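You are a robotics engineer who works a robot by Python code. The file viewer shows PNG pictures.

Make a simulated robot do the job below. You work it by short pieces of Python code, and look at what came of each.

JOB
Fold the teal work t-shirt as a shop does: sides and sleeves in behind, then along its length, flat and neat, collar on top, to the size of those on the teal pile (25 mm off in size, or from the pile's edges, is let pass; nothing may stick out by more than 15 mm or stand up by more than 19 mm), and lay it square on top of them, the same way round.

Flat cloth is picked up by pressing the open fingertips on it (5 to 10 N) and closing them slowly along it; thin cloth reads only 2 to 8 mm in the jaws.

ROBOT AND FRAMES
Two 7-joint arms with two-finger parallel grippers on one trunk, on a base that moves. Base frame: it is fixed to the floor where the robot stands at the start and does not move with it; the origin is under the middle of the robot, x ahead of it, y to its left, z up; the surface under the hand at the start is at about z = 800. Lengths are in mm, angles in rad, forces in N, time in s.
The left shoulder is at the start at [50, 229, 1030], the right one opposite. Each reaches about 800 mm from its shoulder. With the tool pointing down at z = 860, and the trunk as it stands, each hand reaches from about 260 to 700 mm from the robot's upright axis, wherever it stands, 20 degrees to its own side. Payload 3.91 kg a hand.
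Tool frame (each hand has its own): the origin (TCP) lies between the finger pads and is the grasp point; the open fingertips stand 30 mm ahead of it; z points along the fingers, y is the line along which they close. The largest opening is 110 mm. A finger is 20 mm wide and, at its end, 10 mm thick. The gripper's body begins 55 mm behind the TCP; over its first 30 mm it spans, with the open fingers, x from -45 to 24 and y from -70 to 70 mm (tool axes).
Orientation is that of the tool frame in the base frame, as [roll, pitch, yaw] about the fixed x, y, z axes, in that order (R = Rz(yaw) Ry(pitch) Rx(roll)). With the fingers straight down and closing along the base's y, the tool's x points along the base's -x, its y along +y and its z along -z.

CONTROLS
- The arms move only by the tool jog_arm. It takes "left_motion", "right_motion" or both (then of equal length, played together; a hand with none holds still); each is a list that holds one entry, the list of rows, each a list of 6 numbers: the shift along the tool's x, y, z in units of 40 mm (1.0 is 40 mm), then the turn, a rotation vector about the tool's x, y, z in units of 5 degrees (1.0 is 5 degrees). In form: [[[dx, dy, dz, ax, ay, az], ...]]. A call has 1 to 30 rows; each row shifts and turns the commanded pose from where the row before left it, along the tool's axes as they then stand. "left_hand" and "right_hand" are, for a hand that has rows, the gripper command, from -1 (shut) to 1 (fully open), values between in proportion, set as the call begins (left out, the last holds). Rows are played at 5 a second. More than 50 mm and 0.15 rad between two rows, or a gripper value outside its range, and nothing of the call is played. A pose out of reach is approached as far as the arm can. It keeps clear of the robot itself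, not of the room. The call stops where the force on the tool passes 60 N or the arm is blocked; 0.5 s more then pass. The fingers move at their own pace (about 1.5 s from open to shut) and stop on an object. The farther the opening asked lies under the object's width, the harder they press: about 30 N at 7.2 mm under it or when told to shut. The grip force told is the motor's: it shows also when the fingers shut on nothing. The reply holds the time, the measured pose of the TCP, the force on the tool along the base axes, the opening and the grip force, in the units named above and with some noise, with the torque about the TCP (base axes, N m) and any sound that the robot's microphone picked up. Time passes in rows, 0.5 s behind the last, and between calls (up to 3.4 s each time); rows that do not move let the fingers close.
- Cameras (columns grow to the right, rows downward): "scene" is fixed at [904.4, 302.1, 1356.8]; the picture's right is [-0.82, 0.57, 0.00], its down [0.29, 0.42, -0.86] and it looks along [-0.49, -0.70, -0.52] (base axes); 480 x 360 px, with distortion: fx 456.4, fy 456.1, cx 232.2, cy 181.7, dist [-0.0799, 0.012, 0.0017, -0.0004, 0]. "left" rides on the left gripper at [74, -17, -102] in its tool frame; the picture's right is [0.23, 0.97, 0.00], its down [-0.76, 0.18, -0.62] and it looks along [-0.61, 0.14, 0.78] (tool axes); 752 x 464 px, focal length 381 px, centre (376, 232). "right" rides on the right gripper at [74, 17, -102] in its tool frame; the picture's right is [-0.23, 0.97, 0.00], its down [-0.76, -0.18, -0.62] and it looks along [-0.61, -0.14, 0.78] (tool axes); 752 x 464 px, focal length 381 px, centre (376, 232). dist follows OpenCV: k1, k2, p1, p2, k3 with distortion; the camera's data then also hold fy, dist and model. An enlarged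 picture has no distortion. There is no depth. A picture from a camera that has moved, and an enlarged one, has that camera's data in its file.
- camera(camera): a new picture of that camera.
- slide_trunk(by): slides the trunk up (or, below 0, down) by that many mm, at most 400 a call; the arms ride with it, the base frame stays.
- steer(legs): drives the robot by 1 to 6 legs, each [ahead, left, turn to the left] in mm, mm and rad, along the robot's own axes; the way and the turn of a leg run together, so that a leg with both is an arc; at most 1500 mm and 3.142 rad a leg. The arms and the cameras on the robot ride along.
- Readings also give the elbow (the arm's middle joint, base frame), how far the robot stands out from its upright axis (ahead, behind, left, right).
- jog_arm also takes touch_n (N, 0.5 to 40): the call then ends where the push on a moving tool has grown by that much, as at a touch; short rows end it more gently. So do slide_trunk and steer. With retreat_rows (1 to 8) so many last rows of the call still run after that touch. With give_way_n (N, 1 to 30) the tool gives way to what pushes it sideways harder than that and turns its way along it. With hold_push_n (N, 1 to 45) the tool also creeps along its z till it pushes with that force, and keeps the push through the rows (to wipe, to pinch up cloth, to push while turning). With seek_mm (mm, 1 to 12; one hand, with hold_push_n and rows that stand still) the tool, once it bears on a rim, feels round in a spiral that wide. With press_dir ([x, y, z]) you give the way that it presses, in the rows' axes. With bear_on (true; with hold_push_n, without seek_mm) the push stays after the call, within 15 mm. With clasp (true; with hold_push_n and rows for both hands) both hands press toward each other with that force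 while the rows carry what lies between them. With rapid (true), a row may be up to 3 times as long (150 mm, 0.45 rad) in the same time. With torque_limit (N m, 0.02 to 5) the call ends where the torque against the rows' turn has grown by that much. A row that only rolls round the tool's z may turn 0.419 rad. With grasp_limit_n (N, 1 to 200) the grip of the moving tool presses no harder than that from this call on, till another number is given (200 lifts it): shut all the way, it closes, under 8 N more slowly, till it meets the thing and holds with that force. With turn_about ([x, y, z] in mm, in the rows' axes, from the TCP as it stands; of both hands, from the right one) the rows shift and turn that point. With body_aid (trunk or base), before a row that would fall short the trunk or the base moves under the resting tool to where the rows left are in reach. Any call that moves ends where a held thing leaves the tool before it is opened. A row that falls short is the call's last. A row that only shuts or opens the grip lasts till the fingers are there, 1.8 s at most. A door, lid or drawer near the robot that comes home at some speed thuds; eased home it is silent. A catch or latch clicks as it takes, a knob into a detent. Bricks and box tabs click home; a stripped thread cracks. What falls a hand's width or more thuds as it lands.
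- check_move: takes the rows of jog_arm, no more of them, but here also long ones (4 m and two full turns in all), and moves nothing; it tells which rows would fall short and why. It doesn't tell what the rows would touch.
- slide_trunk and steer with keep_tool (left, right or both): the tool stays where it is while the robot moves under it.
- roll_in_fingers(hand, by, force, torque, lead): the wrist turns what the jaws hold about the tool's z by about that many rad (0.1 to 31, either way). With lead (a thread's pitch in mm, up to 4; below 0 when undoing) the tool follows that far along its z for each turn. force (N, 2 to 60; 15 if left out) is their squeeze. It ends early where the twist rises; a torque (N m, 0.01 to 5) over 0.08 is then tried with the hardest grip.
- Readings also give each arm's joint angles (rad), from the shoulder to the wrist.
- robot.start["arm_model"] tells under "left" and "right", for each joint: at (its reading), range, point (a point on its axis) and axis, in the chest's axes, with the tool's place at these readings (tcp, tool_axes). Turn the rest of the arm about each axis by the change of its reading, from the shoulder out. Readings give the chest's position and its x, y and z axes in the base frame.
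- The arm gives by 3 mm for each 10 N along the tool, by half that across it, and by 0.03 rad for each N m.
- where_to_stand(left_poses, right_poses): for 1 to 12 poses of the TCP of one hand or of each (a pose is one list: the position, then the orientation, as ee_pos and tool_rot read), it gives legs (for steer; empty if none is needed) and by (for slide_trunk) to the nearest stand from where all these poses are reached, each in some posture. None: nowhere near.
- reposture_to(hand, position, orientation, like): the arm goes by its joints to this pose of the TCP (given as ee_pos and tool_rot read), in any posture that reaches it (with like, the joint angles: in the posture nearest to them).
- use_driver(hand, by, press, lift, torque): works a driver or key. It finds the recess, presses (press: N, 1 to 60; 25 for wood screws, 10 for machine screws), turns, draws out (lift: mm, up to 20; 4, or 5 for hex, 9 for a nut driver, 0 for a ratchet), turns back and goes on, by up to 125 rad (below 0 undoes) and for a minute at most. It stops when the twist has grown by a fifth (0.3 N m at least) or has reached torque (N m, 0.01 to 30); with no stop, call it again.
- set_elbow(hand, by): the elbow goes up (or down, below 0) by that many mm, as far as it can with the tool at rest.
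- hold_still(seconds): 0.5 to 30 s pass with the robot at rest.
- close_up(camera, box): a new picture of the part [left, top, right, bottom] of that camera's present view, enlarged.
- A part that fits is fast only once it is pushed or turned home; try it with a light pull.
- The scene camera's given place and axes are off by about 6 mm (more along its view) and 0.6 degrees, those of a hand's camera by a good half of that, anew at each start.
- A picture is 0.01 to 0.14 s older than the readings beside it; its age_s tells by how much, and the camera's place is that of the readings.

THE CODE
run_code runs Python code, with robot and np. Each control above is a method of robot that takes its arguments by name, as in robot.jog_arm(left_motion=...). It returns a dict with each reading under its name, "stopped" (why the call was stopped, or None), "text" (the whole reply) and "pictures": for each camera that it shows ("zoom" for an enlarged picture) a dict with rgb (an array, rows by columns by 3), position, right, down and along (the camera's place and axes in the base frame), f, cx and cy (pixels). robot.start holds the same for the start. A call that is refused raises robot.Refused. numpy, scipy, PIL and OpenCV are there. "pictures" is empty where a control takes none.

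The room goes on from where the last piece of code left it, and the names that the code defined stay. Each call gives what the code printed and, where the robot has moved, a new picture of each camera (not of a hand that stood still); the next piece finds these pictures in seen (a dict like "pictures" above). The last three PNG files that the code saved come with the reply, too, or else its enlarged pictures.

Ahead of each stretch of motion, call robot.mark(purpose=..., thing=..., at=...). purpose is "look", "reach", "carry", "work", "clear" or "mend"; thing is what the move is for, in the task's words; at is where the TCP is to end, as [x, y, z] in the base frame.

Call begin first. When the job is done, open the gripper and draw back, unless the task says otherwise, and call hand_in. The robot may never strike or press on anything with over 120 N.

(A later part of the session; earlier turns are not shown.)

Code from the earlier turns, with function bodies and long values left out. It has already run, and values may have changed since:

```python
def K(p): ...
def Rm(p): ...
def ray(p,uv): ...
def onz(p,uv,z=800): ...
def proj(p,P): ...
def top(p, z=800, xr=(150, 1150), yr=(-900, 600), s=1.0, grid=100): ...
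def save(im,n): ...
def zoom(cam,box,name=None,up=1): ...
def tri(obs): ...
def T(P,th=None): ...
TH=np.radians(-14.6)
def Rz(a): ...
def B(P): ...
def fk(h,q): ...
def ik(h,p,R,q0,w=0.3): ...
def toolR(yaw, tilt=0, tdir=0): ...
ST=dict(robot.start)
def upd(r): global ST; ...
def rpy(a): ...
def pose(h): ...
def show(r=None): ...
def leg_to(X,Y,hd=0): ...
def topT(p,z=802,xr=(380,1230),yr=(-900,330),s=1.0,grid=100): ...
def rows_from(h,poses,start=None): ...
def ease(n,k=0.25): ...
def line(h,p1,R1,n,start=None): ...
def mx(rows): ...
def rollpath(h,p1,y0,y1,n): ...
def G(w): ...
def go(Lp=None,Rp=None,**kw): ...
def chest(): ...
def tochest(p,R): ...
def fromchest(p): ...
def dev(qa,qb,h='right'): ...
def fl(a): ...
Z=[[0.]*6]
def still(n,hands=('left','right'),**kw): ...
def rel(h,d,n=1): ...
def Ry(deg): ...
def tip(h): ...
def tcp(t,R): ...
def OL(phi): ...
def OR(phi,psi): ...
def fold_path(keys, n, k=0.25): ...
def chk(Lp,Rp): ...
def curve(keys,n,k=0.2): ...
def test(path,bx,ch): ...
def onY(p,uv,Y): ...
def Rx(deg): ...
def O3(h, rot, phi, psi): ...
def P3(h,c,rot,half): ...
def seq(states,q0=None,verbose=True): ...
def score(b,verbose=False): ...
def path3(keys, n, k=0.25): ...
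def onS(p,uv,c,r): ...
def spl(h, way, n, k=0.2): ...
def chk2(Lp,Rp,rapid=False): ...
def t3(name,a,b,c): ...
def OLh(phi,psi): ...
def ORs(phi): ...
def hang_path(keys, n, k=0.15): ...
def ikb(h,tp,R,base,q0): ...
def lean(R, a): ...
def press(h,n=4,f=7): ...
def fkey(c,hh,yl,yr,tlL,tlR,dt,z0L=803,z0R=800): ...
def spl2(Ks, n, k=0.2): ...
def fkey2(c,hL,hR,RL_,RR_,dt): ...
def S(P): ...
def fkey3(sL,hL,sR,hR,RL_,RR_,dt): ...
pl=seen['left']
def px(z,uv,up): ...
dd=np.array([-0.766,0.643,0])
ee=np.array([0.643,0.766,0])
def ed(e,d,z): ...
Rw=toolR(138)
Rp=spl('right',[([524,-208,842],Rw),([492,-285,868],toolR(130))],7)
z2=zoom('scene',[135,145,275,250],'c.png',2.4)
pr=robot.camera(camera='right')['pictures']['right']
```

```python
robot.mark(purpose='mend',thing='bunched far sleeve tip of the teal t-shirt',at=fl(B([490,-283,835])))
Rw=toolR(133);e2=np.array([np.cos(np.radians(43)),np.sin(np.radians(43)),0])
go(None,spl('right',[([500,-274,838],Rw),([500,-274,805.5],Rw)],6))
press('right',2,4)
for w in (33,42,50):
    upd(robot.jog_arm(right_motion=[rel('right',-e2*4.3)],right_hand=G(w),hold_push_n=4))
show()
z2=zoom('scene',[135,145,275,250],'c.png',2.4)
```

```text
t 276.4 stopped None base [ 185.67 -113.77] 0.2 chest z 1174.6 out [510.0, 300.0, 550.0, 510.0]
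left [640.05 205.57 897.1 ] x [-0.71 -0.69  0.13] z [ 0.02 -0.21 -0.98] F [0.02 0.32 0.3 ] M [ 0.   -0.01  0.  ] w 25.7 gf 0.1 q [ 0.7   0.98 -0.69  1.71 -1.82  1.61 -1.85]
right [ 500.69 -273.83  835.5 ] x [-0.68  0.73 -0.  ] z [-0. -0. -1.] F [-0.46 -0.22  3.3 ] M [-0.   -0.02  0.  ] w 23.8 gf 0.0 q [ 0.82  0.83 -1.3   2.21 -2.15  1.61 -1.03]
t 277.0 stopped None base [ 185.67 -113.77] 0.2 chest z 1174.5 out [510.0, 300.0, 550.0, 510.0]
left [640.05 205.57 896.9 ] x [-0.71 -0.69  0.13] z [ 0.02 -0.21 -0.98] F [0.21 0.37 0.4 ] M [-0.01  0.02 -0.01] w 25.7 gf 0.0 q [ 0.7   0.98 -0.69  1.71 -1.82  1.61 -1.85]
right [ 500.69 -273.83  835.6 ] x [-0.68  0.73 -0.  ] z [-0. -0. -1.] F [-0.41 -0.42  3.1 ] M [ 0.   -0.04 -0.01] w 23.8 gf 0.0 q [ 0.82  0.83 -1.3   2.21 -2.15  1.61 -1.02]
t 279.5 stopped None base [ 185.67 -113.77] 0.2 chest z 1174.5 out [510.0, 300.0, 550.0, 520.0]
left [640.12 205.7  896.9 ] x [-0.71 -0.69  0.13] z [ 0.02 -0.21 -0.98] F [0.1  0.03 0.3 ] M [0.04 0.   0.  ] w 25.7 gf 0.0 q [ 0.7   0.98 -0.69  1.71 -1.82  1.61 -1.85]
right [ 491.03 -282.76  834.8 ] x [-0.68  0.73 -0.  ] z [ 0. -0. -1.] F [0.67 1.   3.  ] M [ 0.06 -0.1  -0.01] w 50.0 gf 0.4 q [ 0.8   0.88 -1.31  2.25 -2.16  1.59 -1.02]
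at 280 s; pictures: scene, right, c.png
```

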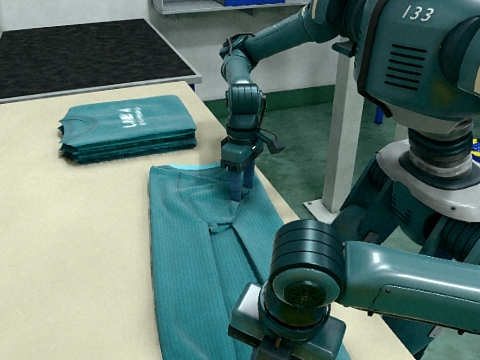

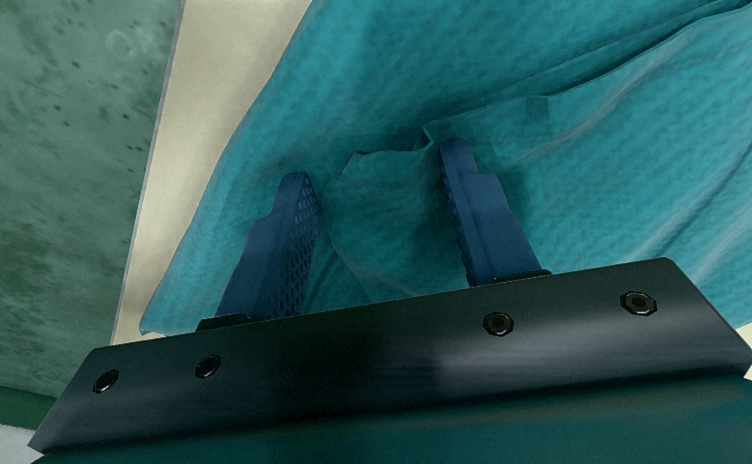

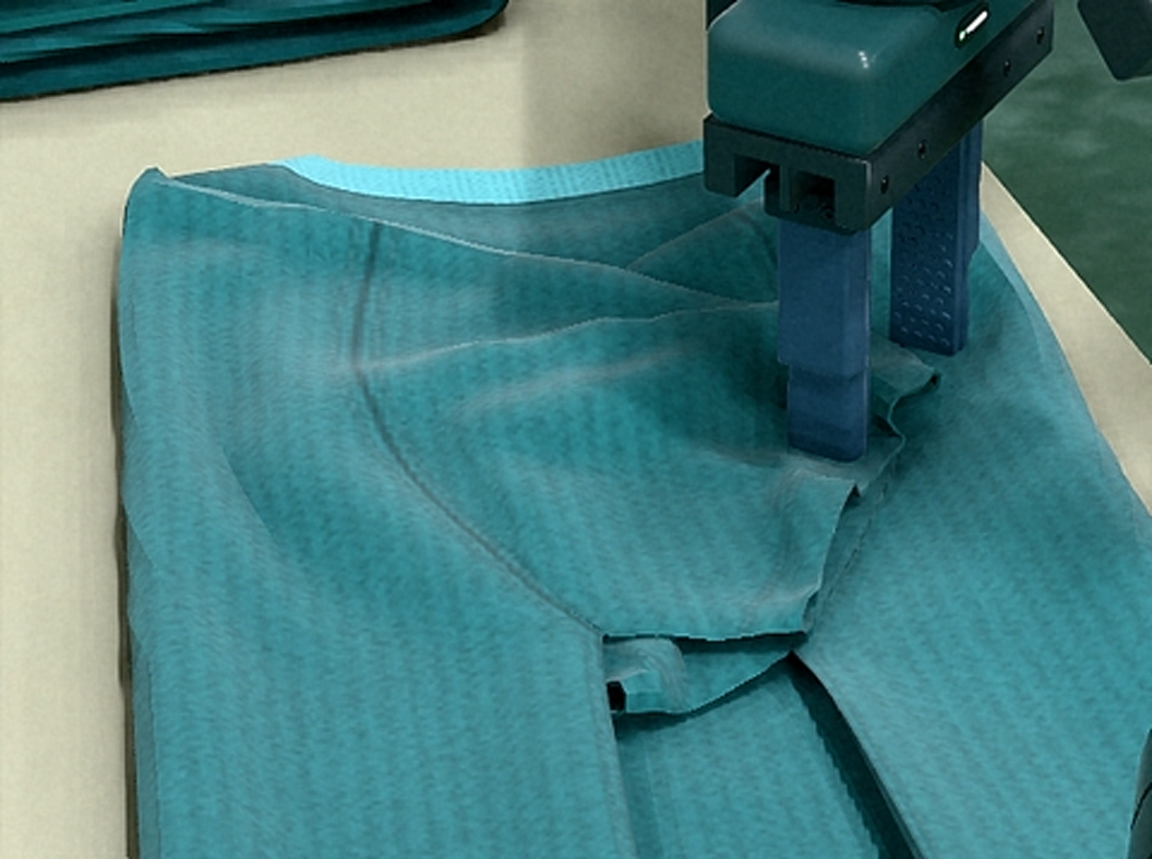

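```python
HD=-7.75
uS=np.array([np.sin(np.radians(-HD)),np.cos(np.radians(HD)),0]);vS=np.array([np.cos(np.radians(HD)),np.sin(np.radians(HD)),0])
def st(s,t,z): return s*vS+t*uS+np.array([0,0,z])
def OE(h,psi,tl=0):
    # end clamp: closing along the strip; psi>0: fingers point toward +u (hem side); tl: lean away from the robot
    return Rz(np.radians(HD))@Ry(-tl)@toolR(0 if h=='left' else 180,psi,90)
sN,sF=518,690
qL=np.array([0.8,0.7,-0.9,1.4,-2.0,1.5,0.1]);qR=np.array([1.0,0.5,-1.3,1.9,-2.0,1.7,-1.6])
for base in [(175,20,10,1175),(175,20,0,1175),(160,40,8,1175),(175,20,10,1220)]:
    print(base)
    for t,z,psi in [(285,800,-7),(68,1005,0),(-20,1005,5)]:
        print(' L',t,*ikb('left',st(sF,t,z),OE('left',psi),base,qL))
        print(' R',t,*ikb('right',st(sN,t,z),OE('right',psi),base,qR))
print(T(onz(pl,[[700,268],[705,295],[570,330]],800)),T(onz(pl,[[700,268],[705,295],[570,330]],750)))
```

```text
(175, 20, 10, 1175)
 L 285 [ 1.05  0.15 -1.02  0.92 -2.13  1.54  0.31] 0.0 [ 448.  331. 1029.]
 R 285 [ 1.07 -0.25 -1.43  1.05 -2.12  1.67 -1.55] 0.0 [ 503.  -57. 1035.]
 L 68 [ 1.44 -0.37 -1.02  0.75 -2.11  1.86  0.69] 0.0 [ 484.  177. 1148.]
 R 68 [ 1.3   0.49 -1.11  2.14 -1.6   1.98 -1.24] 0.0 [ 556. -277. 1107.]
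 L -20 [ 1.69 -0.37 -1.57  0.87 -1.52  1.52  0.93] 45.3 [ 483.  174. 1209.]
 R -20 [ 1.21  0.88 -0.97  2.38 -1.52  1.87 -1.39] 0.0 [ 501. -387. 1111.]
(175, 20, 0, 1175)
 L 285 [ 0.93  0.43 -0.95  1.2  -2.11  1.58  0.44] 0.0 [ 464.  364. 1013.]
 R 285 [ 1.13 -0.37 -1.57  1.01 -2.02  1.54 -1.61] 19.8 [ 479.  -78. 1054.]
 L 68 [ 1.35 -0.1  -0.99  1.07 -2.09  1.97  0.87] 0.0 [ 527.  201. 1119.]
 R 68 [ 1.32  0.29 -1.16  1.99 -1.66  1.98 -1.37] 0.0 [ 520. -279. 1108.]
 L -20 [ 1.68 -0.37 -1.57  0.66 -1.53  1.69  0.89] 2.8 [ 505.  118. 1206.]
 R -20 [ 1.24  0.64 -1.03  2.23 -1.59  1.91 -1.49] 0.0 [ 473. -381. 1101.]
(160, 40, 8, 1175)
 L 285 [ 1.07  0.12 -1.02  0.84 -2.14  1.52  0.31] 0.0 [ 449.  332. 1035.]
 R 285 [ 1.08 -0.23 -1.43  1.06 -2.12  1.67 -1.6 ] 0.0 [ 489.  -54. 1036.]
 L 68 [ 1.68 -0.37 -1.57  0.59 -1.48  1.62  0.69] 2.0 [ 473.  183. 1205.]
 R 68 [ 1.29  0.52 -1.1   2.11 -1.62  1.98 -1.34] 0.0 [ 528. -279. 1107.]
 L -20 [ 1.68 -0.37 -1.57  0.82 -1.53  1.49  0.92] 54.7 [ 473.  183. 1207.]
 R -20 [ 1.2   0.91 -0.96  2.32 -1.53  1.86 -1.52] 0.0 [ 466. -384. 1112.]
(175, 20, 10, 1220)
 L 285 [ 1.01  0.1  -1.04  0.79 -2.16  1.43  0.24] 0.0 [ 446.  315. 1063.]
 R 285 [ 1.   -0.28 -1.47  0.94 -2.17  1.58 -1.6 ] 0.0 [ 490.  -51. 1065.]
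 L 68 [ 1.35 -0.36 -1.06  0.77 -2.16  1.8   0.69] 0.0 [ 481.  180. 1166.]
 R 68 [ 1.18  0.51 -1.15  2.16 -1.74  1.94 -1.28] 0.0 [ 545. -284. 1121.]
 L -20 [ 1.58 -0.37 -1.57  0.88 -1.62  1.49  0.94] 44.5 [ 485.  174. 1223.]
 R -20 [ 1.1   0.91 -1.04  2.4  -1.67  1.79 -1.44] 0.0 [ 488. -395. 1136.]
[[521.86 360.33 800.  ]
 [523.14 381.92 800.  ]
 [602.55 377.04 800.  ]] [[503.6  407.04 750.  ]
 [505.18 433.77 750.  ]
 [603.5  427.72 750.  ]]
at 280 s; pictures: none, as the robot has not moved
```

```python
robot.mark(purpose='reach',thing='hem of the teal t-shirt',at=fl(B(st(sF,285,830))))
Lp,Rp=spl2([((np.array([645,198,868.]),toolR(-115,8,-85)),(np.array([492,-281,835.]),toolR(136))),
            ((np.array([668,176,858.]),toolR(-12)),(np.array([530,-120,885.]),toolR(165)))],17)
if chk2(Lp,Rp): go(Lp,Rp,right_hand=G(44),left_hand=G(20))
z2=zoom('scene',[135,145,275,250],'c.png',2.4)
zl=zoom('left',[250,60,550,260],'b.png',1.5)
```

```text
[(3.8, 0.148), (20.8, 0.042)] every row is in reach
t 283.4 stopped None base [ 185.67 -113.77] 0.2 chest z 1175.3 out [580.0, 300.0, 500.0, 360.0]
left [667.6  175.96 887.9 ] x [ 0.98 -0.21 -0.  ] z [-0. -0. -1.] F [0.41 0.42 0.5 ] M [0.02 0.06 0.  ] w 19.6 gf 0.1 q [ 0.77  0.75 -0.72  1.63 -2.12  1.81  0.36]
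right [ 529.99 -120.5   913.1 ] x [-0.97  0.26  0.  ] z [-0. -0. -1.] F [-0.05 -0.22  0.  ] M [ 0.   -0.01  0.  ] w 43.9 gf 0.1 q [ 1.19  0.32 -1.43  1.96 -1.9   1.72 -1.29]
at 283 s; pictures: scene, right, left, c.png, b.png
```

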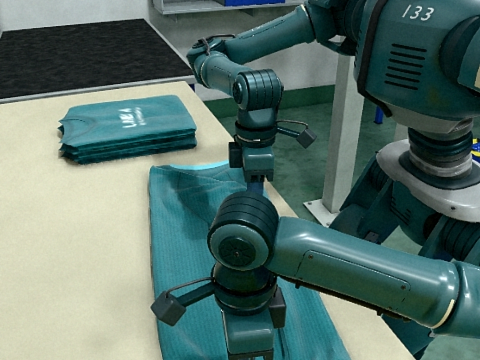

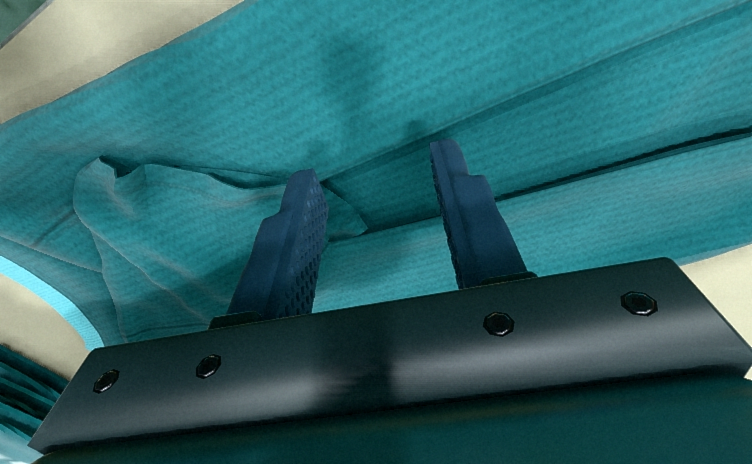

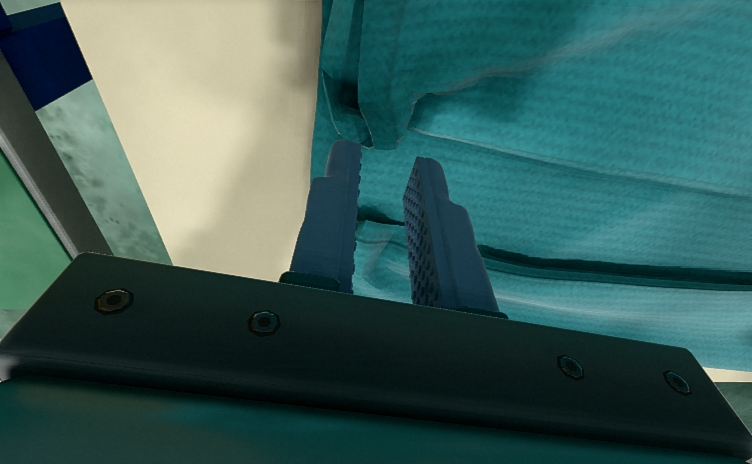

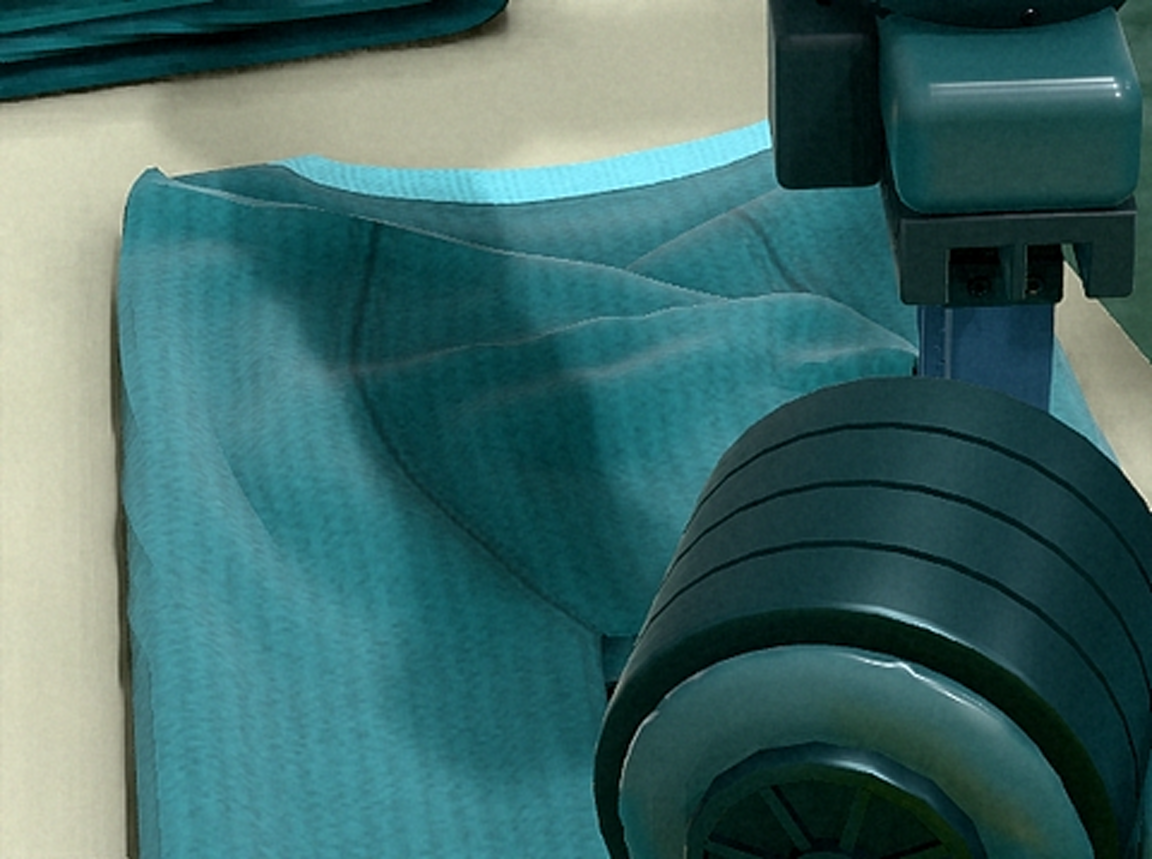

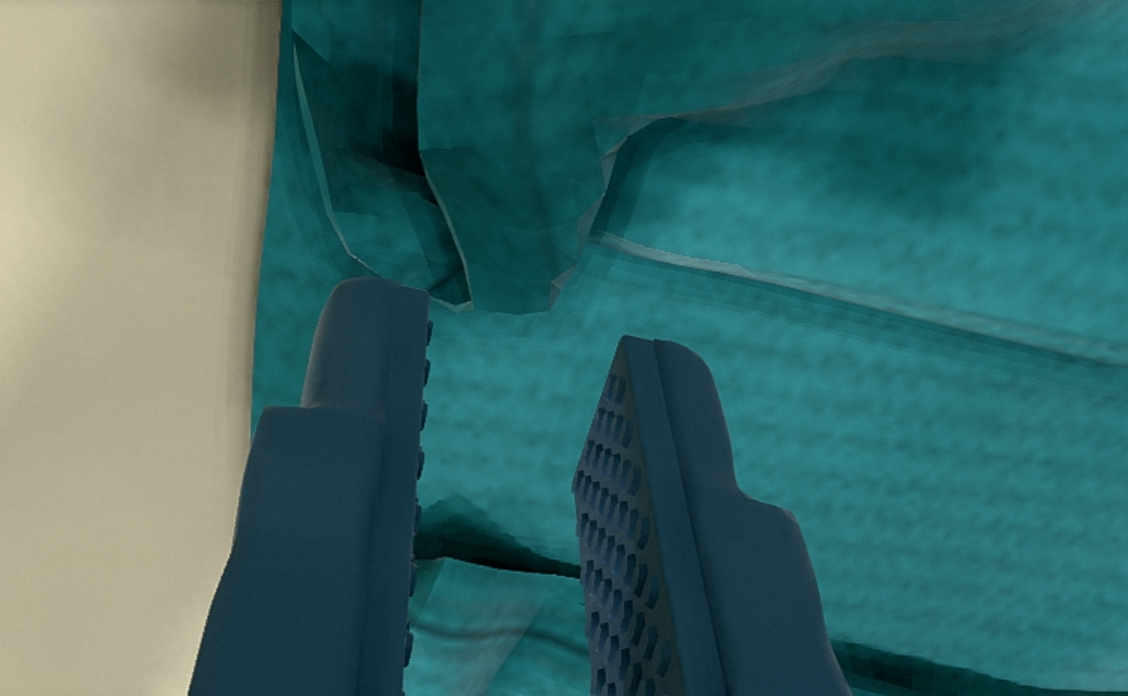

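```python
robot.mark(purpose='reach',thing='hem of the teal t-shirt',at=fl(B(st(522,285,830))))
r=upd(robot.steer(legs=[leg_to(175,15,10)],keep_tool='left'));show()
print(r['text'][:400])
```

```text
t 286.6 stopped None base [178.31  13.69] 9.8 chest z 1174.9 out [610.0, 300.0, 350.0, 360.0]
left [669.56 173.99 888.  ] x [ 0.98 -0.21  0.  ] z [ 0.  0. -1.] F [0.56 0.25 0.6 ] M [0.04 0.08 0.  ] w 19.6 gf 0.1 q [ 0.97  0.23 -0.95  1.37 -2.26  1.83  0.47]
right [517.07  65.55 913.4 ] x [-1.   0.1  0. ] z [-0. -0. -1.] F [-0.24 -0.27  0.2 ] M [ 0.02 -0.06  0.  ] w 43.9 gf 0.1 q [ 1.19  0.32 -1.43  1.95 -1.9   1.72 -1.29]
time: 286.6
left_ee_pos: [691.8, -0.4, 888.0]
left_tool_rot: [-3.14, 0.0, -0.469]
left_force: [0.6, 0.1, 0.6]
left_moment: [0.06, 0.07, 0.0]
left_grip_width: 19.6
left_gripper_force: 0.1
left_joint angles: [0.97, 0.229, -0.948, 1.37, -2.26, 1.834, 0.475]
left_elbow: [507.0, 227.9, 1012.0]
right_ee_pos: [516.9, -66.9, 913.4]
right_tool_rot: [-3.14, -0.002, 2.789]
right_force: [-0.3, -0.2, 0.2]
righ
at 287 s; pictures: scene, right
```

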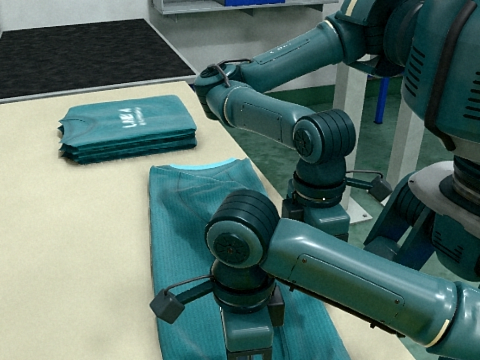

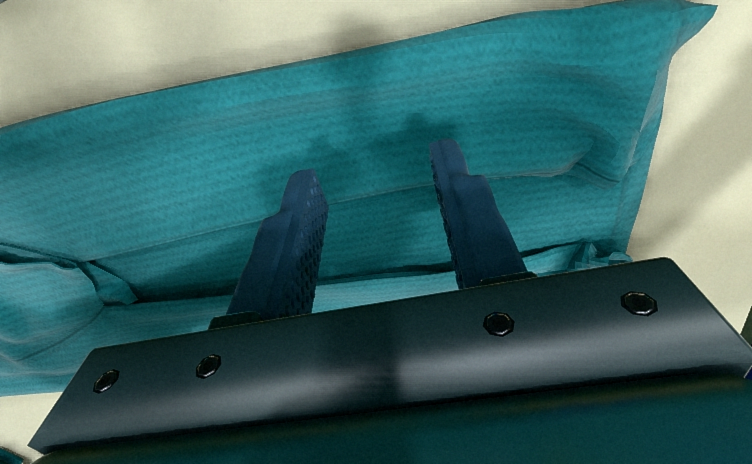

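```python
sN,sF=522,678
Lp,Rp=spl2([((st(sF,283,832),OE('left',-7)),(st(sN,283,832),OE('right',-7)))],8)
if chk2(Lp,Rp): go(Lp,Rp,left_hand=G(48),right_hand=G(44))
pl=robot.camera(camera='left')['pictures']['left'];pr=robot.camera(camera='right')['pictures']['right']
def topS(p,z,sr,tr,s=2,grid=50):
    global TH
    th=TH;TH=th+np.radians(HD)
    try: return topT(p,z=z,xr=sr,yr=tr,s=s,grid=grid)
    finally: TH=th
save(np.hstack([topS(pl,802,(440,780),(150,360),2.6),topS(pr,802,(440,780),(150,360),2.6)]),'a.png')
```

```text
[(7.5, 0.021), (23.3, 0.018)] every row is in reach
t 289.7 stopped None base [178.38  13.81] 9.8 chest z 1175.4 out [660.0, 300.0, 370.0, 300.0]
left [710.44 193.22 861.6 ] x [ 0.99 -0.14  0.  ] z [-0.02 -0.12 -0.99] F [0.41 0.   0.5 ] M [ 0.09  0.05 -0.01] w 47.6 gf 0.1 q [ 1.27  0.3  -1.45  1.09 -1.73  1.41  0.46]
right [555.12 214.25 862.  ] x [-0.99  0.13  0.  ] z [-0.02 -0.13 -0.99] F [-0.29 -0.08  0.4 ] M [ 0.   -0.05  0.01] w 43.9 gf 0.0 q [ 1.21 -0.25 -1.53  1.09 -1.93  1.65 -1.5 ]
at 290 s; pictures: scene, right, left, a.png
```

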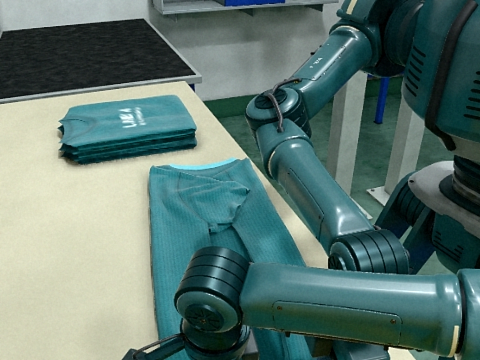

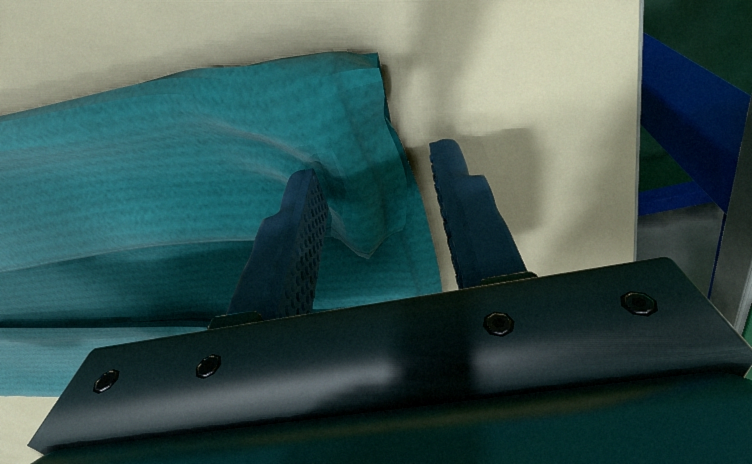

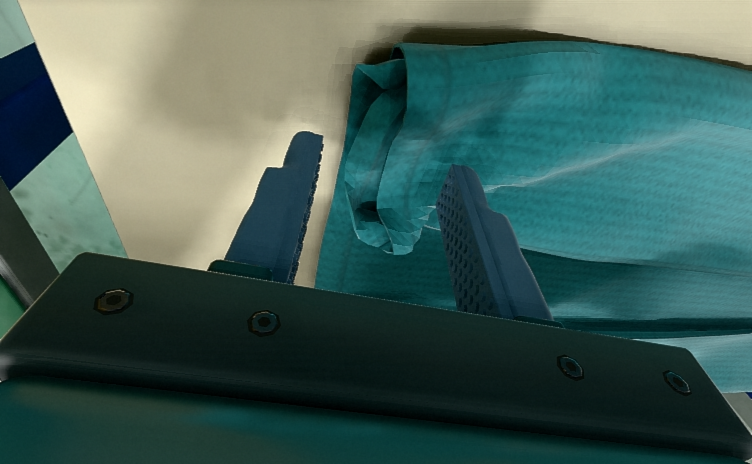

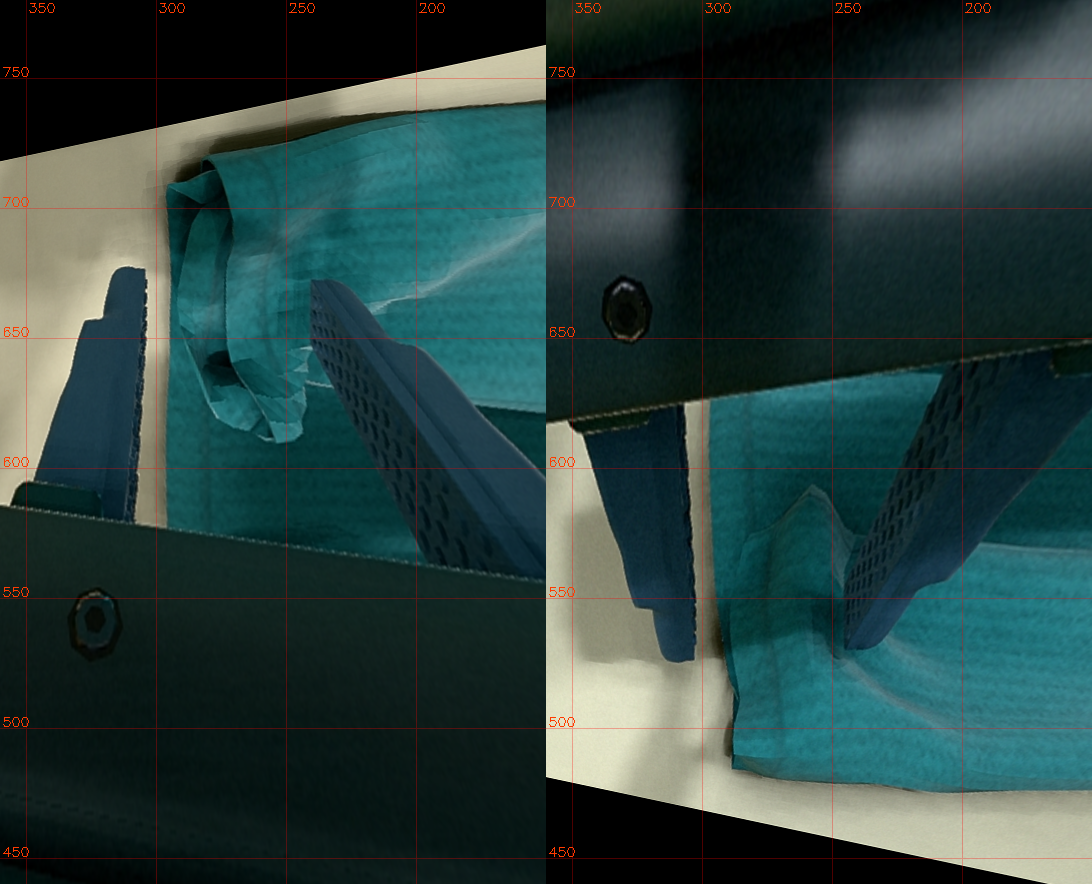

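```python
sN,sF=524,676
Lp,Rp=spl2([((st(sF,281,803.5),OE('left',-7)),(st(sN,278,801.5),OE('right',-7)))],5)
go(Lp,Rp)
press('left',3);press('right',3)
print(S(tip('left')),tip('left')[2],S(tip('right')),tip('right')[2])
```

```text
t 291.1 stopped None base [178.38  13.81] 9.8 chest z 1175.5 out [660.0, 300.0, 360.0, 300.0]
left [707.77 190.35 833.5 ] x [ 0.99 -0.14  0.  ] z [-0.01 -0.12 -0.99] F [-0.    0.41  0.5 ] M [ 0.03 -0.    0.  ] w 47.6 gf 0.0 q [ 1.23  0.28 -1.47  1.06 -1.75  1.36  0.45]
right [558.43 208.29 831.8 ] x [-0.99  0.13 -0.  ] z [-0.01 -0.12 -0.99] F [-0.02 -0.32  3.6 ] M [-0.   -0.06  0.  ] w 43.9 gf 0.1 q [ 1.17 -0.24 -1.57  1.06 -1.96  1.58 -1.52]
t 291.9 stopped None base [178.28  13.78] 9.8 chest z 1175.6 out [660.0, 300.0, 360.0, 300.0]
left [707.87 190.38 832.2 ] x [ 0.99 -0.14  0.  ] z [-0.01 -0.12 -0.99] F [-1.7   0.59  8.5 ] M [0.28 0.07 0.03] w 47.4 gf 0.1 q [ 1.22  0.28 -1.47  1.05 -1.76  1.35  0.45]
right [557.95 208.16 831.8 ] x [-0.99  0.13 -0.  ] z [-0.01 -0.12 -0.99] F [ 0.22 -0.05  2.4 ] M [-0.06 -0.08  0.02] w 43.9 gf 0.1 q [ 1.17 -0.24 -1.57  1.06 -1.96  1.58 -1.52]
t 292.7 stopped None base [178.38  13.81] 9.8 chest z 1175.5 out [660.0, 300.0, 360.0, 300.0]
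left [707.87 190.38 832.2 ] x [ 0.99 -0.14  0.  ] z [-0.01 -0.12 -0.99] F [-1.32  0.69  8.1 ] M [0.27 0.1  0.02] w 47.4 gf 0.0 q [ 1.22  0.28 -1.47  1.05 -1.76  1.36  0.45]
right [557.87 208.45 831.7 ] x [-0.99  0.13 -0.  ] z [-0.01 -0.12 -0.99] F [ 0.47 -0.6   6.7 ] M [ 0.02 -0.08  0.03] w 43.7 gf 0.1 q [ 1.17 -0.23 -1.57  1.06 -1.96  1.58 -1.52]
[[675.79 280.61]] 802.4037364094953 [[524.79 278.29]] 801.9039151871365
at 293 s; pictures: scene, right, left
```

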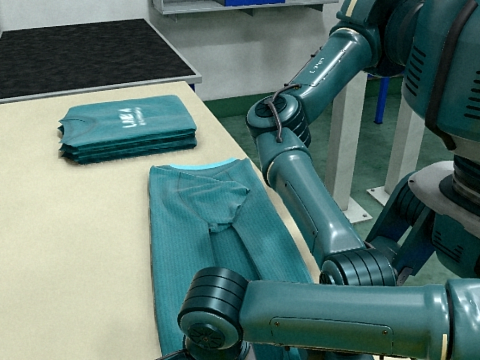

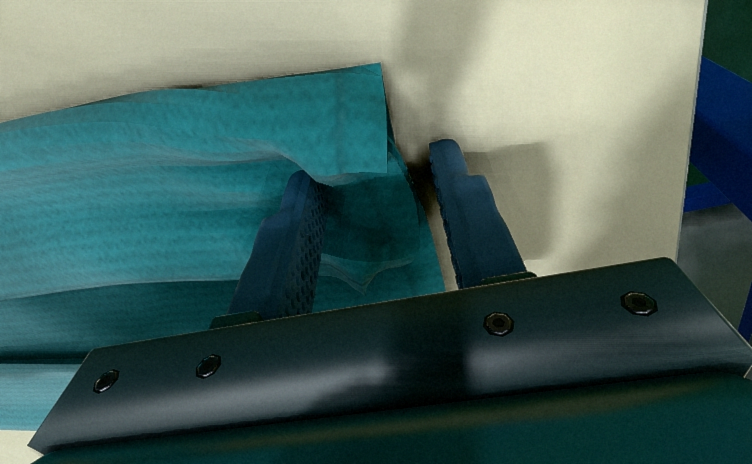

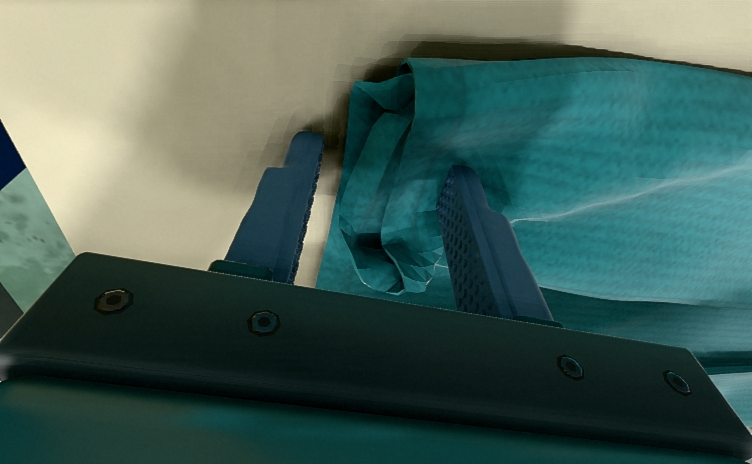

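```python
robot.mark(purpose='reach',thing='hem of the teal t-shirt',at=fl(B(st(sN,264,831))))
def stepP(h,dt,dz,psi0,psi1):
    R=pose(h)[1];Rn=OE(h,psi1)@OE(h,psi0).T@R
    return [tcp(tip(h)+uS*dt+[0,0,dz],Rn)]
pL=pR=-7
for wl,wr,dl,dr,nl,nr in [(39,35,-4.5,-4.5,-7,-9),(30,26,-4.5,-4.5,-7,-11),(21,17,2,-4.5,-8,-13)]:
    a=rows_from('left',stepP('left',dl,-0.5,pL,nl));b=rows_from('right',stepP('right',dr,0.1,pR,nr));pL,pR=nl,nr
    upd(robot.jog_arm(left_motion=[a],right_motion=[b],left_hand=G(wl),right_hand=G(wr)))
    print(ST['left_force'],ST['left_moment'],ST['right_force'],ST['right_moment'],ST['left_grip_width'],ST['right_grip_width'])
upd(robot.jog_arm(left_motion=[rel('left',uS*1+[0,0,-0.3])+Z*3],right_motion=[rel('right',-uS*3+[0,0,-0.3])+Z*3],left_hand=-1,right_hand=-1));show()
print(S(tip('left')),tip('left')[2],S(tip('right')),tip('right')[2])
```

```text
[1.2, 6.1, 7.5] [0.34, -0.06, 0.03] [1.5, 2.8, 6.1] [0.1, -0.14, -0.01] 39.4 35.0
[2.5, 4.3, 7.8] [0.2, -0.04, 0.03] [1.4, 1.6, 8.2] [0.17, -0.14, 0.01] 28.6 28.7
[0.6, 0.8, 1.9] [0.04, 0.05, -0.01] [-0.6, 0.5, 1.6] [0.01, -0.07, 0.01] 24.1 19.7
t 297.6 stopped None base [178.38  13.81] 9.8 chest z 1175.0 out [660.0, 300.0, 360.0, 300.0]
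left [707.95 184.92 831.7 ] x [ 0.99 -0.13  0.  ] z [-0.02 -0.14 -0.99] F [-0.28 -0.9   4.4 ] M [-0.04  0.09  0.  ] w 6.1 gf 10.1 q [ 1.34  0.28 -1.7   1.04 -1.54  1.23  0.45]
right [556.21 196.96 833.5 ] x [-0.99  0.13 -0.01] z [-0.02 -0.21 -0.98] F [0.21 0.78 4.7 ] M [-0.05 -0.1   0.01] w 4.8 gf 30.2 q [ 1.18 -0.26 -1.59  1.03 -1.93  1.66 -1.52]
[[676.61 274.38]] 802.0131189064089 [[524.78 263.93]] 804.1572464430158
at 298 s; pictures: scene, right, left
```

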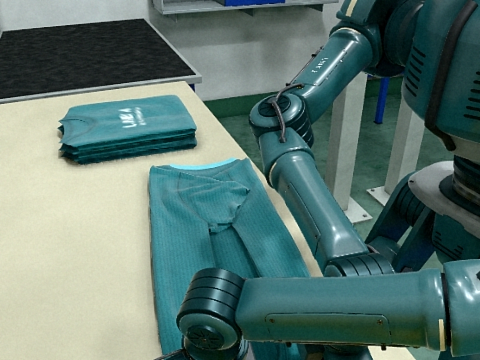

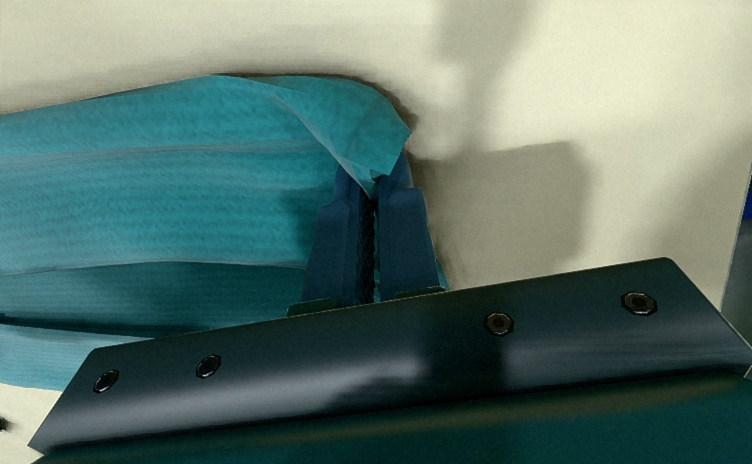

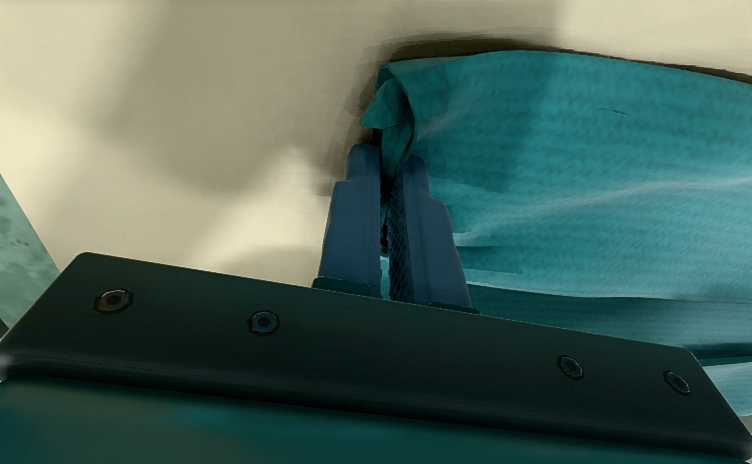

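```python
sL0,sR0=676.6,524.8
qL=np.array(ST['left_joint angles']);qR=np.array(ST['right_joint angles'])
def bs(s,t,hd,ch): p=st(s,t,0);return (p[0],p[1],hd,ch)
print(S([178.4,13.8,0]))
for base,pts in [((178.4,13.8,9.8,1175),[(75,965,-10,15),(55,965,-10,15),(75,1005,-10,20)]),
                 (bs(190,-290,HD,1250),[(-96,1040,0,25),(-200,935,5,25),(-336,815,8,25),(-336,815,20,25)]),
                 (bs(200,-310,HD,1230),[(-96,1040,0,30),(-200,935,5,25),(-336,815,15,25),(-345,800,12,12)])]:
    print(np.round(base));a,b=qL,qR
    for t,z,pl_,pr_ in pts:
        a,e,el=ikb('left',st(sL0,t,z),OE('left',pl_),base,a);print(' L',t,z,a,e,el)
        b,e,el=ikb('right',st(sR0,t+10,z),OE('right',pr_),base,b);print(' R',t,z,b,e,el)
```

```text
[[174.91  37.73]]
[ 178.   14.   10. 1175.]
 L 75 965 [ 1.59 -0.08 -1.58  1.06 -1.43  1.44  0.83] 0.0 [ 499.  257. 1181.]
 R 75 965 [ 1.19  0.64 -1.17  2.24 -1.77  1.63 -1.33] 0.0 [ 537. -329. 1087.]
 L 55 965 [ 1.59 -0.14 -1.58  1.02 -1.43  1.44  0.84] 0.0 [ 499.  239. 1181.]
 R 55 965 [ 1.18  0.71 -1.15  2.28 -1.75  1.62 -1.36] 0.0 [ 527. -350. 1089.]
 L 75 1005 [ 1.66 -0.08 -1.54  1.05 -1.39  1.5   0.83] 0.0 [ 498.  255. 1202.]
 R 75 1005 [ 1.23  0.68 -1.07  2.27 -1.68  1.61 -1.33] 0.0 [ 535. -340. 1101.]
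[ 149. -313.   -8. 1250.]
 L -96 1040 [ 1.66  0.74 -1.66  1.68 -1.51  1.54  0.93] 0.0 [ 495.   67. 1269.]
 R -96 1040 [ 1.22 -0.11 -1.29  1.65 -1.95  1.47 -1.5 ] 0.0 [ 461. -533. 1149.]
 L -200 935 [ 1.49  0.38 -1.76  1.5  -1.67  1.43  1.14] 0.0 [ 534.  -36. 1222.]
 R -200 935 [ 1.02  0.26 -1.4   1.9  -2.07  1.31 -1.59] 0.0 [ 418. -642. 1093.]
 L -336 815 [ 1.23 -0.17 -1.84  0.82 -1.75  1.32  1.08] 0.0 [ 500. -203. 1145.]
 R -336 815 [ 0.82  0.67 -1.5   1.92 -2.12  0.98 -1.91] 0.0 [ 330. -748. 1078.]
 L -336 815 [ 1.09 -0.37 -1.57  0.5  -2.16  1.54  0.96] 2.5 [ 459. -256. 1120.]
 R -336 815 [ 0.82  0.67 -1.5   1.92 -2.12  0.98 -1.91] 0.0 [ 330. -748. 1078.]
[ 156. -334.   -8. 1230.]
 L -96 1040 [ 1.69  0.81 -1.63  1.72 -1.49  1.58  0.91] 0.0 [ 490.   64. 1255.]
 R -96 1040 [ 1.21 -0.14 -1.26  1.67 -1.98  1.43 -1.47] 0.0 [ 467. -546. 1127.]
 L -200 935 [ 1.52  0.46 -1.74  1.6  -1.66  1.46  1.15] 0.0 [ 536.  -32. 1211.]
 R -200 935 [ 1.04  0.19 -1.39  1.9  -2.06  1.35 -1.53] 0.0 [ 435. -643. 1078.]
 L -336 815 [ 1.28 -0.16 -1.87  0.91 -1.77  1.44  1.15] 0.0 [ 513. -221. 1137.]
 R -336 815 [ 0.84  0.63 -1.5   1.98 -2.15  1.04 -1.82] 0.0 [ 347. -760. 1057.]
 L -345 800 [ 1.25 -0.16 -1.86  0.88 -1.78  1.38  1.14] 0.0 [ 510. -221. 1128.]
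 R -345 800 [ 0.9   0.51 -1.56  1.92 -2.2   1.27 -1.71] 0.0 [ 375. -731. 1056.]
at 298 s; pictures: none, as the robot has not moved
```

```python
def kE(t,z,pl_,pr_,sp=0,dtR=-8):   # t of the left clamp
    return (st(sL0+sp,t,z),OE('left',pl_)),(st(sR0-sp,t+dtR,z),OE('right',pr_))
robot.mark(purpose='work',thing='hem of the teal t-shirt, folded up to the shoulders',at=fl(B(st(sL0,-336,845))))
Lp,Rp=spl2([kE(252,828,-8,-10,0,-10),kE(165,912,-8,5,1,-6),kE(45,1030,-6,20,2,0)],15)
if chk2(Lp,Rp): go(Lp,Rp)
z1=zoom('scene',[100,100,400,360],'c.png',2.4)
```

```text
[(25.9, 0.005), (25.7, 0.052)] every row is in reach
t 301.1 stopped None base [178.38  13.81] 9.8 chest z 1175.4 out [590.0, 300.0, 300.0, 520.0]
left [ 679.91  -44.66 1056.4 ] x [ 0.99 -0.13 -0.  ] z [-0.02 -0.1  -1.  ] F [0.34 0.29 0.4 ] M [0.04 0.07 0.02] w 4.6 gf 29.9 q [ 1.71 -0.26 -1.54  0.84 -1.4   1.59  0.81]
right [ 524.2   -35.61 1056.  ] x [-0.99  0.14 -0.  ] z [ 0.05  0.33 -0.94] F [ 0.24 -0.14  0.  ] M [-0.06 -0.01  0.  ] w 4.4 gf 29.6 q [ 1.28  0.83 -1.01  2.33 -1.55  1.62 -1.38]
at 301 s; pictures: scene, right, left, c.png
```

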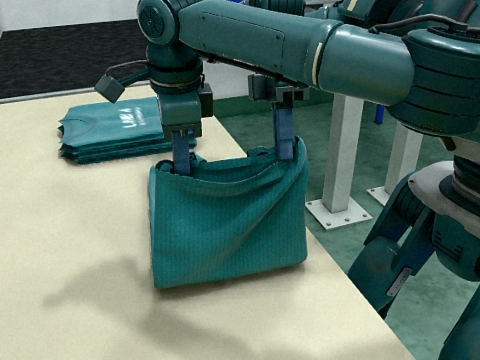

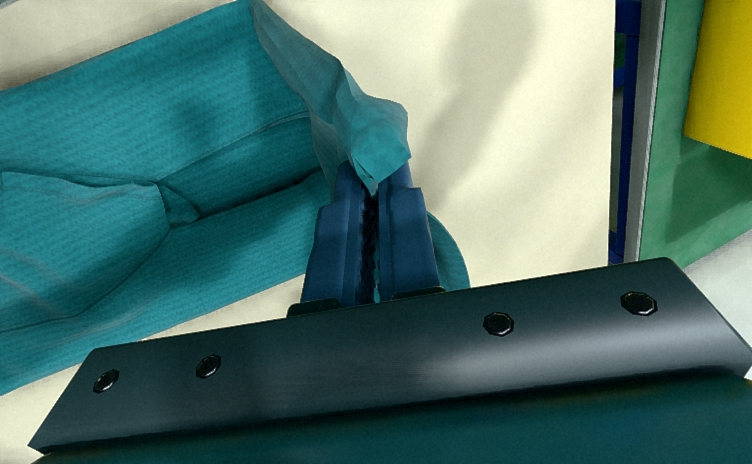

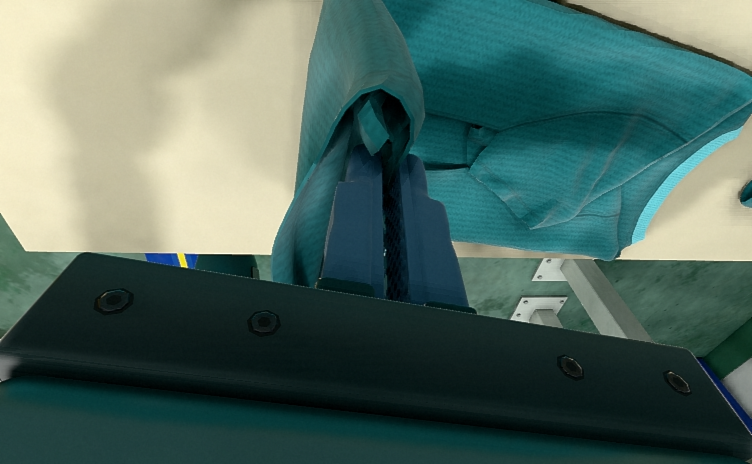

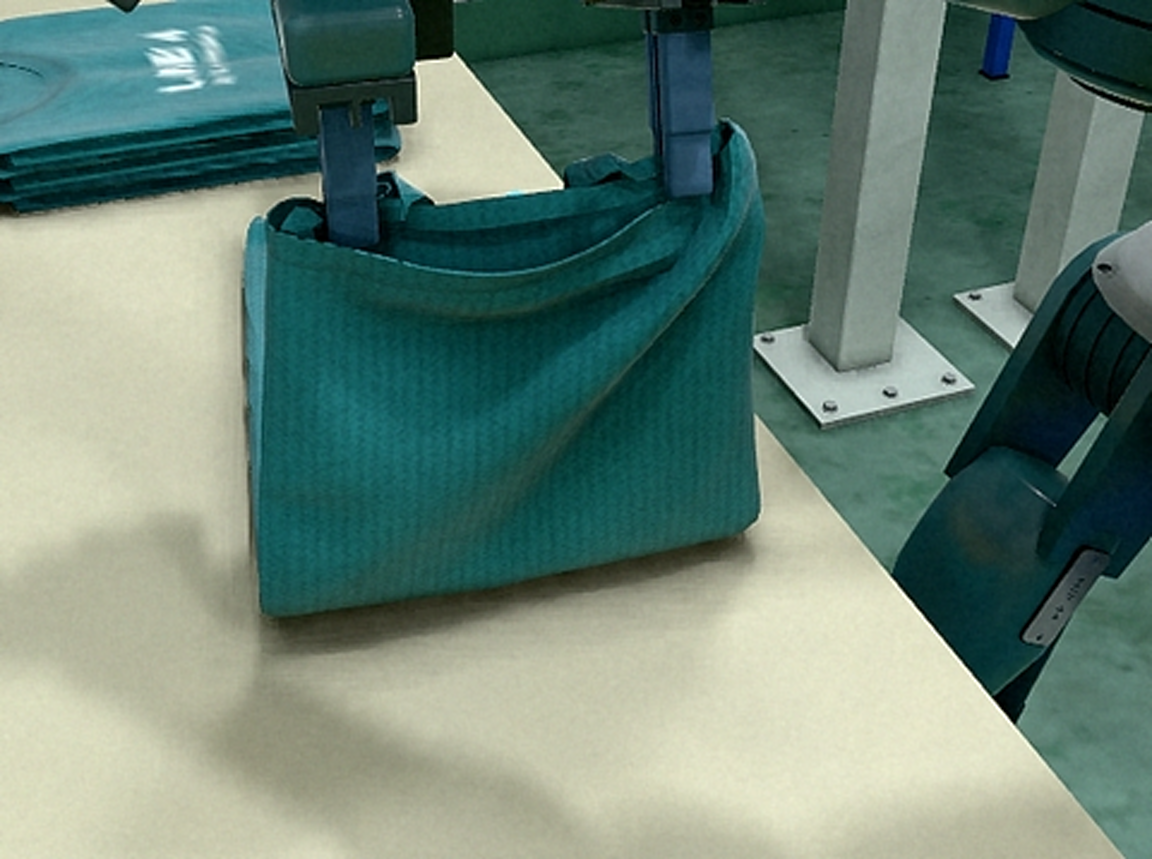

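```python
b=T(np.array(ST['robot x, y, heading'][:2]))-138*uS[:2]
r=upd(robot.steer(legs=[leg_to(b[0],b[1],9.8)]));show()
print(S(tip('left')),tip('left')[2],S(tip('right')),tip('right')[2])
z1=zoom('scene',[100,100,400,360],'c.png',2.4)
qL=np.array(ST['left_joint angles']);qR=np.array(ST['right_joint angles'])
for base in [bs(198,-300,HD,1175)]:
    a,b=qL,qR
    for t,z,pl_,pr_ in [(-93,1028,-6,20),(-200,935,5,25),(-336,815,15,25),(-345,800,12,12)]:
        a,e,el=ikb('left',st(sL0,t,z),OE('left',pl_),base,a);print(' L',t,z,a,e,el)
        b,e,el=ikb('right',st(sR0,t,z),OE('right',pr_),base,b);print(' R',t,z,b,e,el)
```

```text
t 305.6 stopped None base [ 159.95 -112.62] 9.7 chest z 1175.5 out [590.0, 300.0, 300.0, 520.0]
left [ 661.27 -178.99 1056.3 ] x [ 0.99 -0.13 -0.  ] z [-0.02 -0.1  -1.  ] F [0.12 0.34 0.2 ] M [0.02 0.05 0.01] w 4.6 gf 29.9 q [ 1.71 -0.26 -1.54  0.85 -1.4   1.59  0.81]
right [ 505.52 -170.17 1055.7 ] x [-0.99  0.14  0.  ] z [ 0.05  0.33 -0.94] F [ 0.12 -0.07 -0.2 ] M [-0.08 -0.01 -0.01] w 4.4 gf 30.1 q [ 1.28  0.83 -1.01  2.33 -1.55  1.62 -1.38]
[[679.23 -91.11]] 1026.4431247503587 [[523.87 -90.4 ]] 1027.4333297799403
 L -93 1028 [ 1.71  0.83 -1.53  1.69 -1.39  1.62  0.88] 0.0 [ 485.   80. 1207.]
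 R -93 1028 [ 1.46 -0.18 -1.28  1.58 -1.74  1.53 -1.43] 0.0 [ 482. -524. 1146.]
 L -200 935 [ 1.6   0.45 -1.67  1.6  -1.58  1.56  1.15] 0.0 [ 537.  -27. 1181.]
 R -200 935 [ 1.22  0.25 -1.38  1.99 -1.89  1.36 -1.47] 0.0 [ 452. -654. 1073.]
 L -336 815 [ 1.38 -0.15 -1.82  0.99 -1.71  1.53  1.18] 0.0 [ 522. -209. 1113.]
 R -336 815 [ 1.    0.73 -1.52  2.11 -2.02  1.08 -1.77] 0.0 [ 353. -775. 1043.]
 L -345 800 [ 1.35 -0.15 -1.82  0.97 -1.72  1.47  1.17] 0.0 [ 520. -208. 1104.]
 R -345 800 [ 1.06  0.6  -1.58  2.06 -2.07  1.3  -1.66] 0.0 [ 384. -745. 1044.]
at 306 s; pictures: scene, right, left, c.png
```

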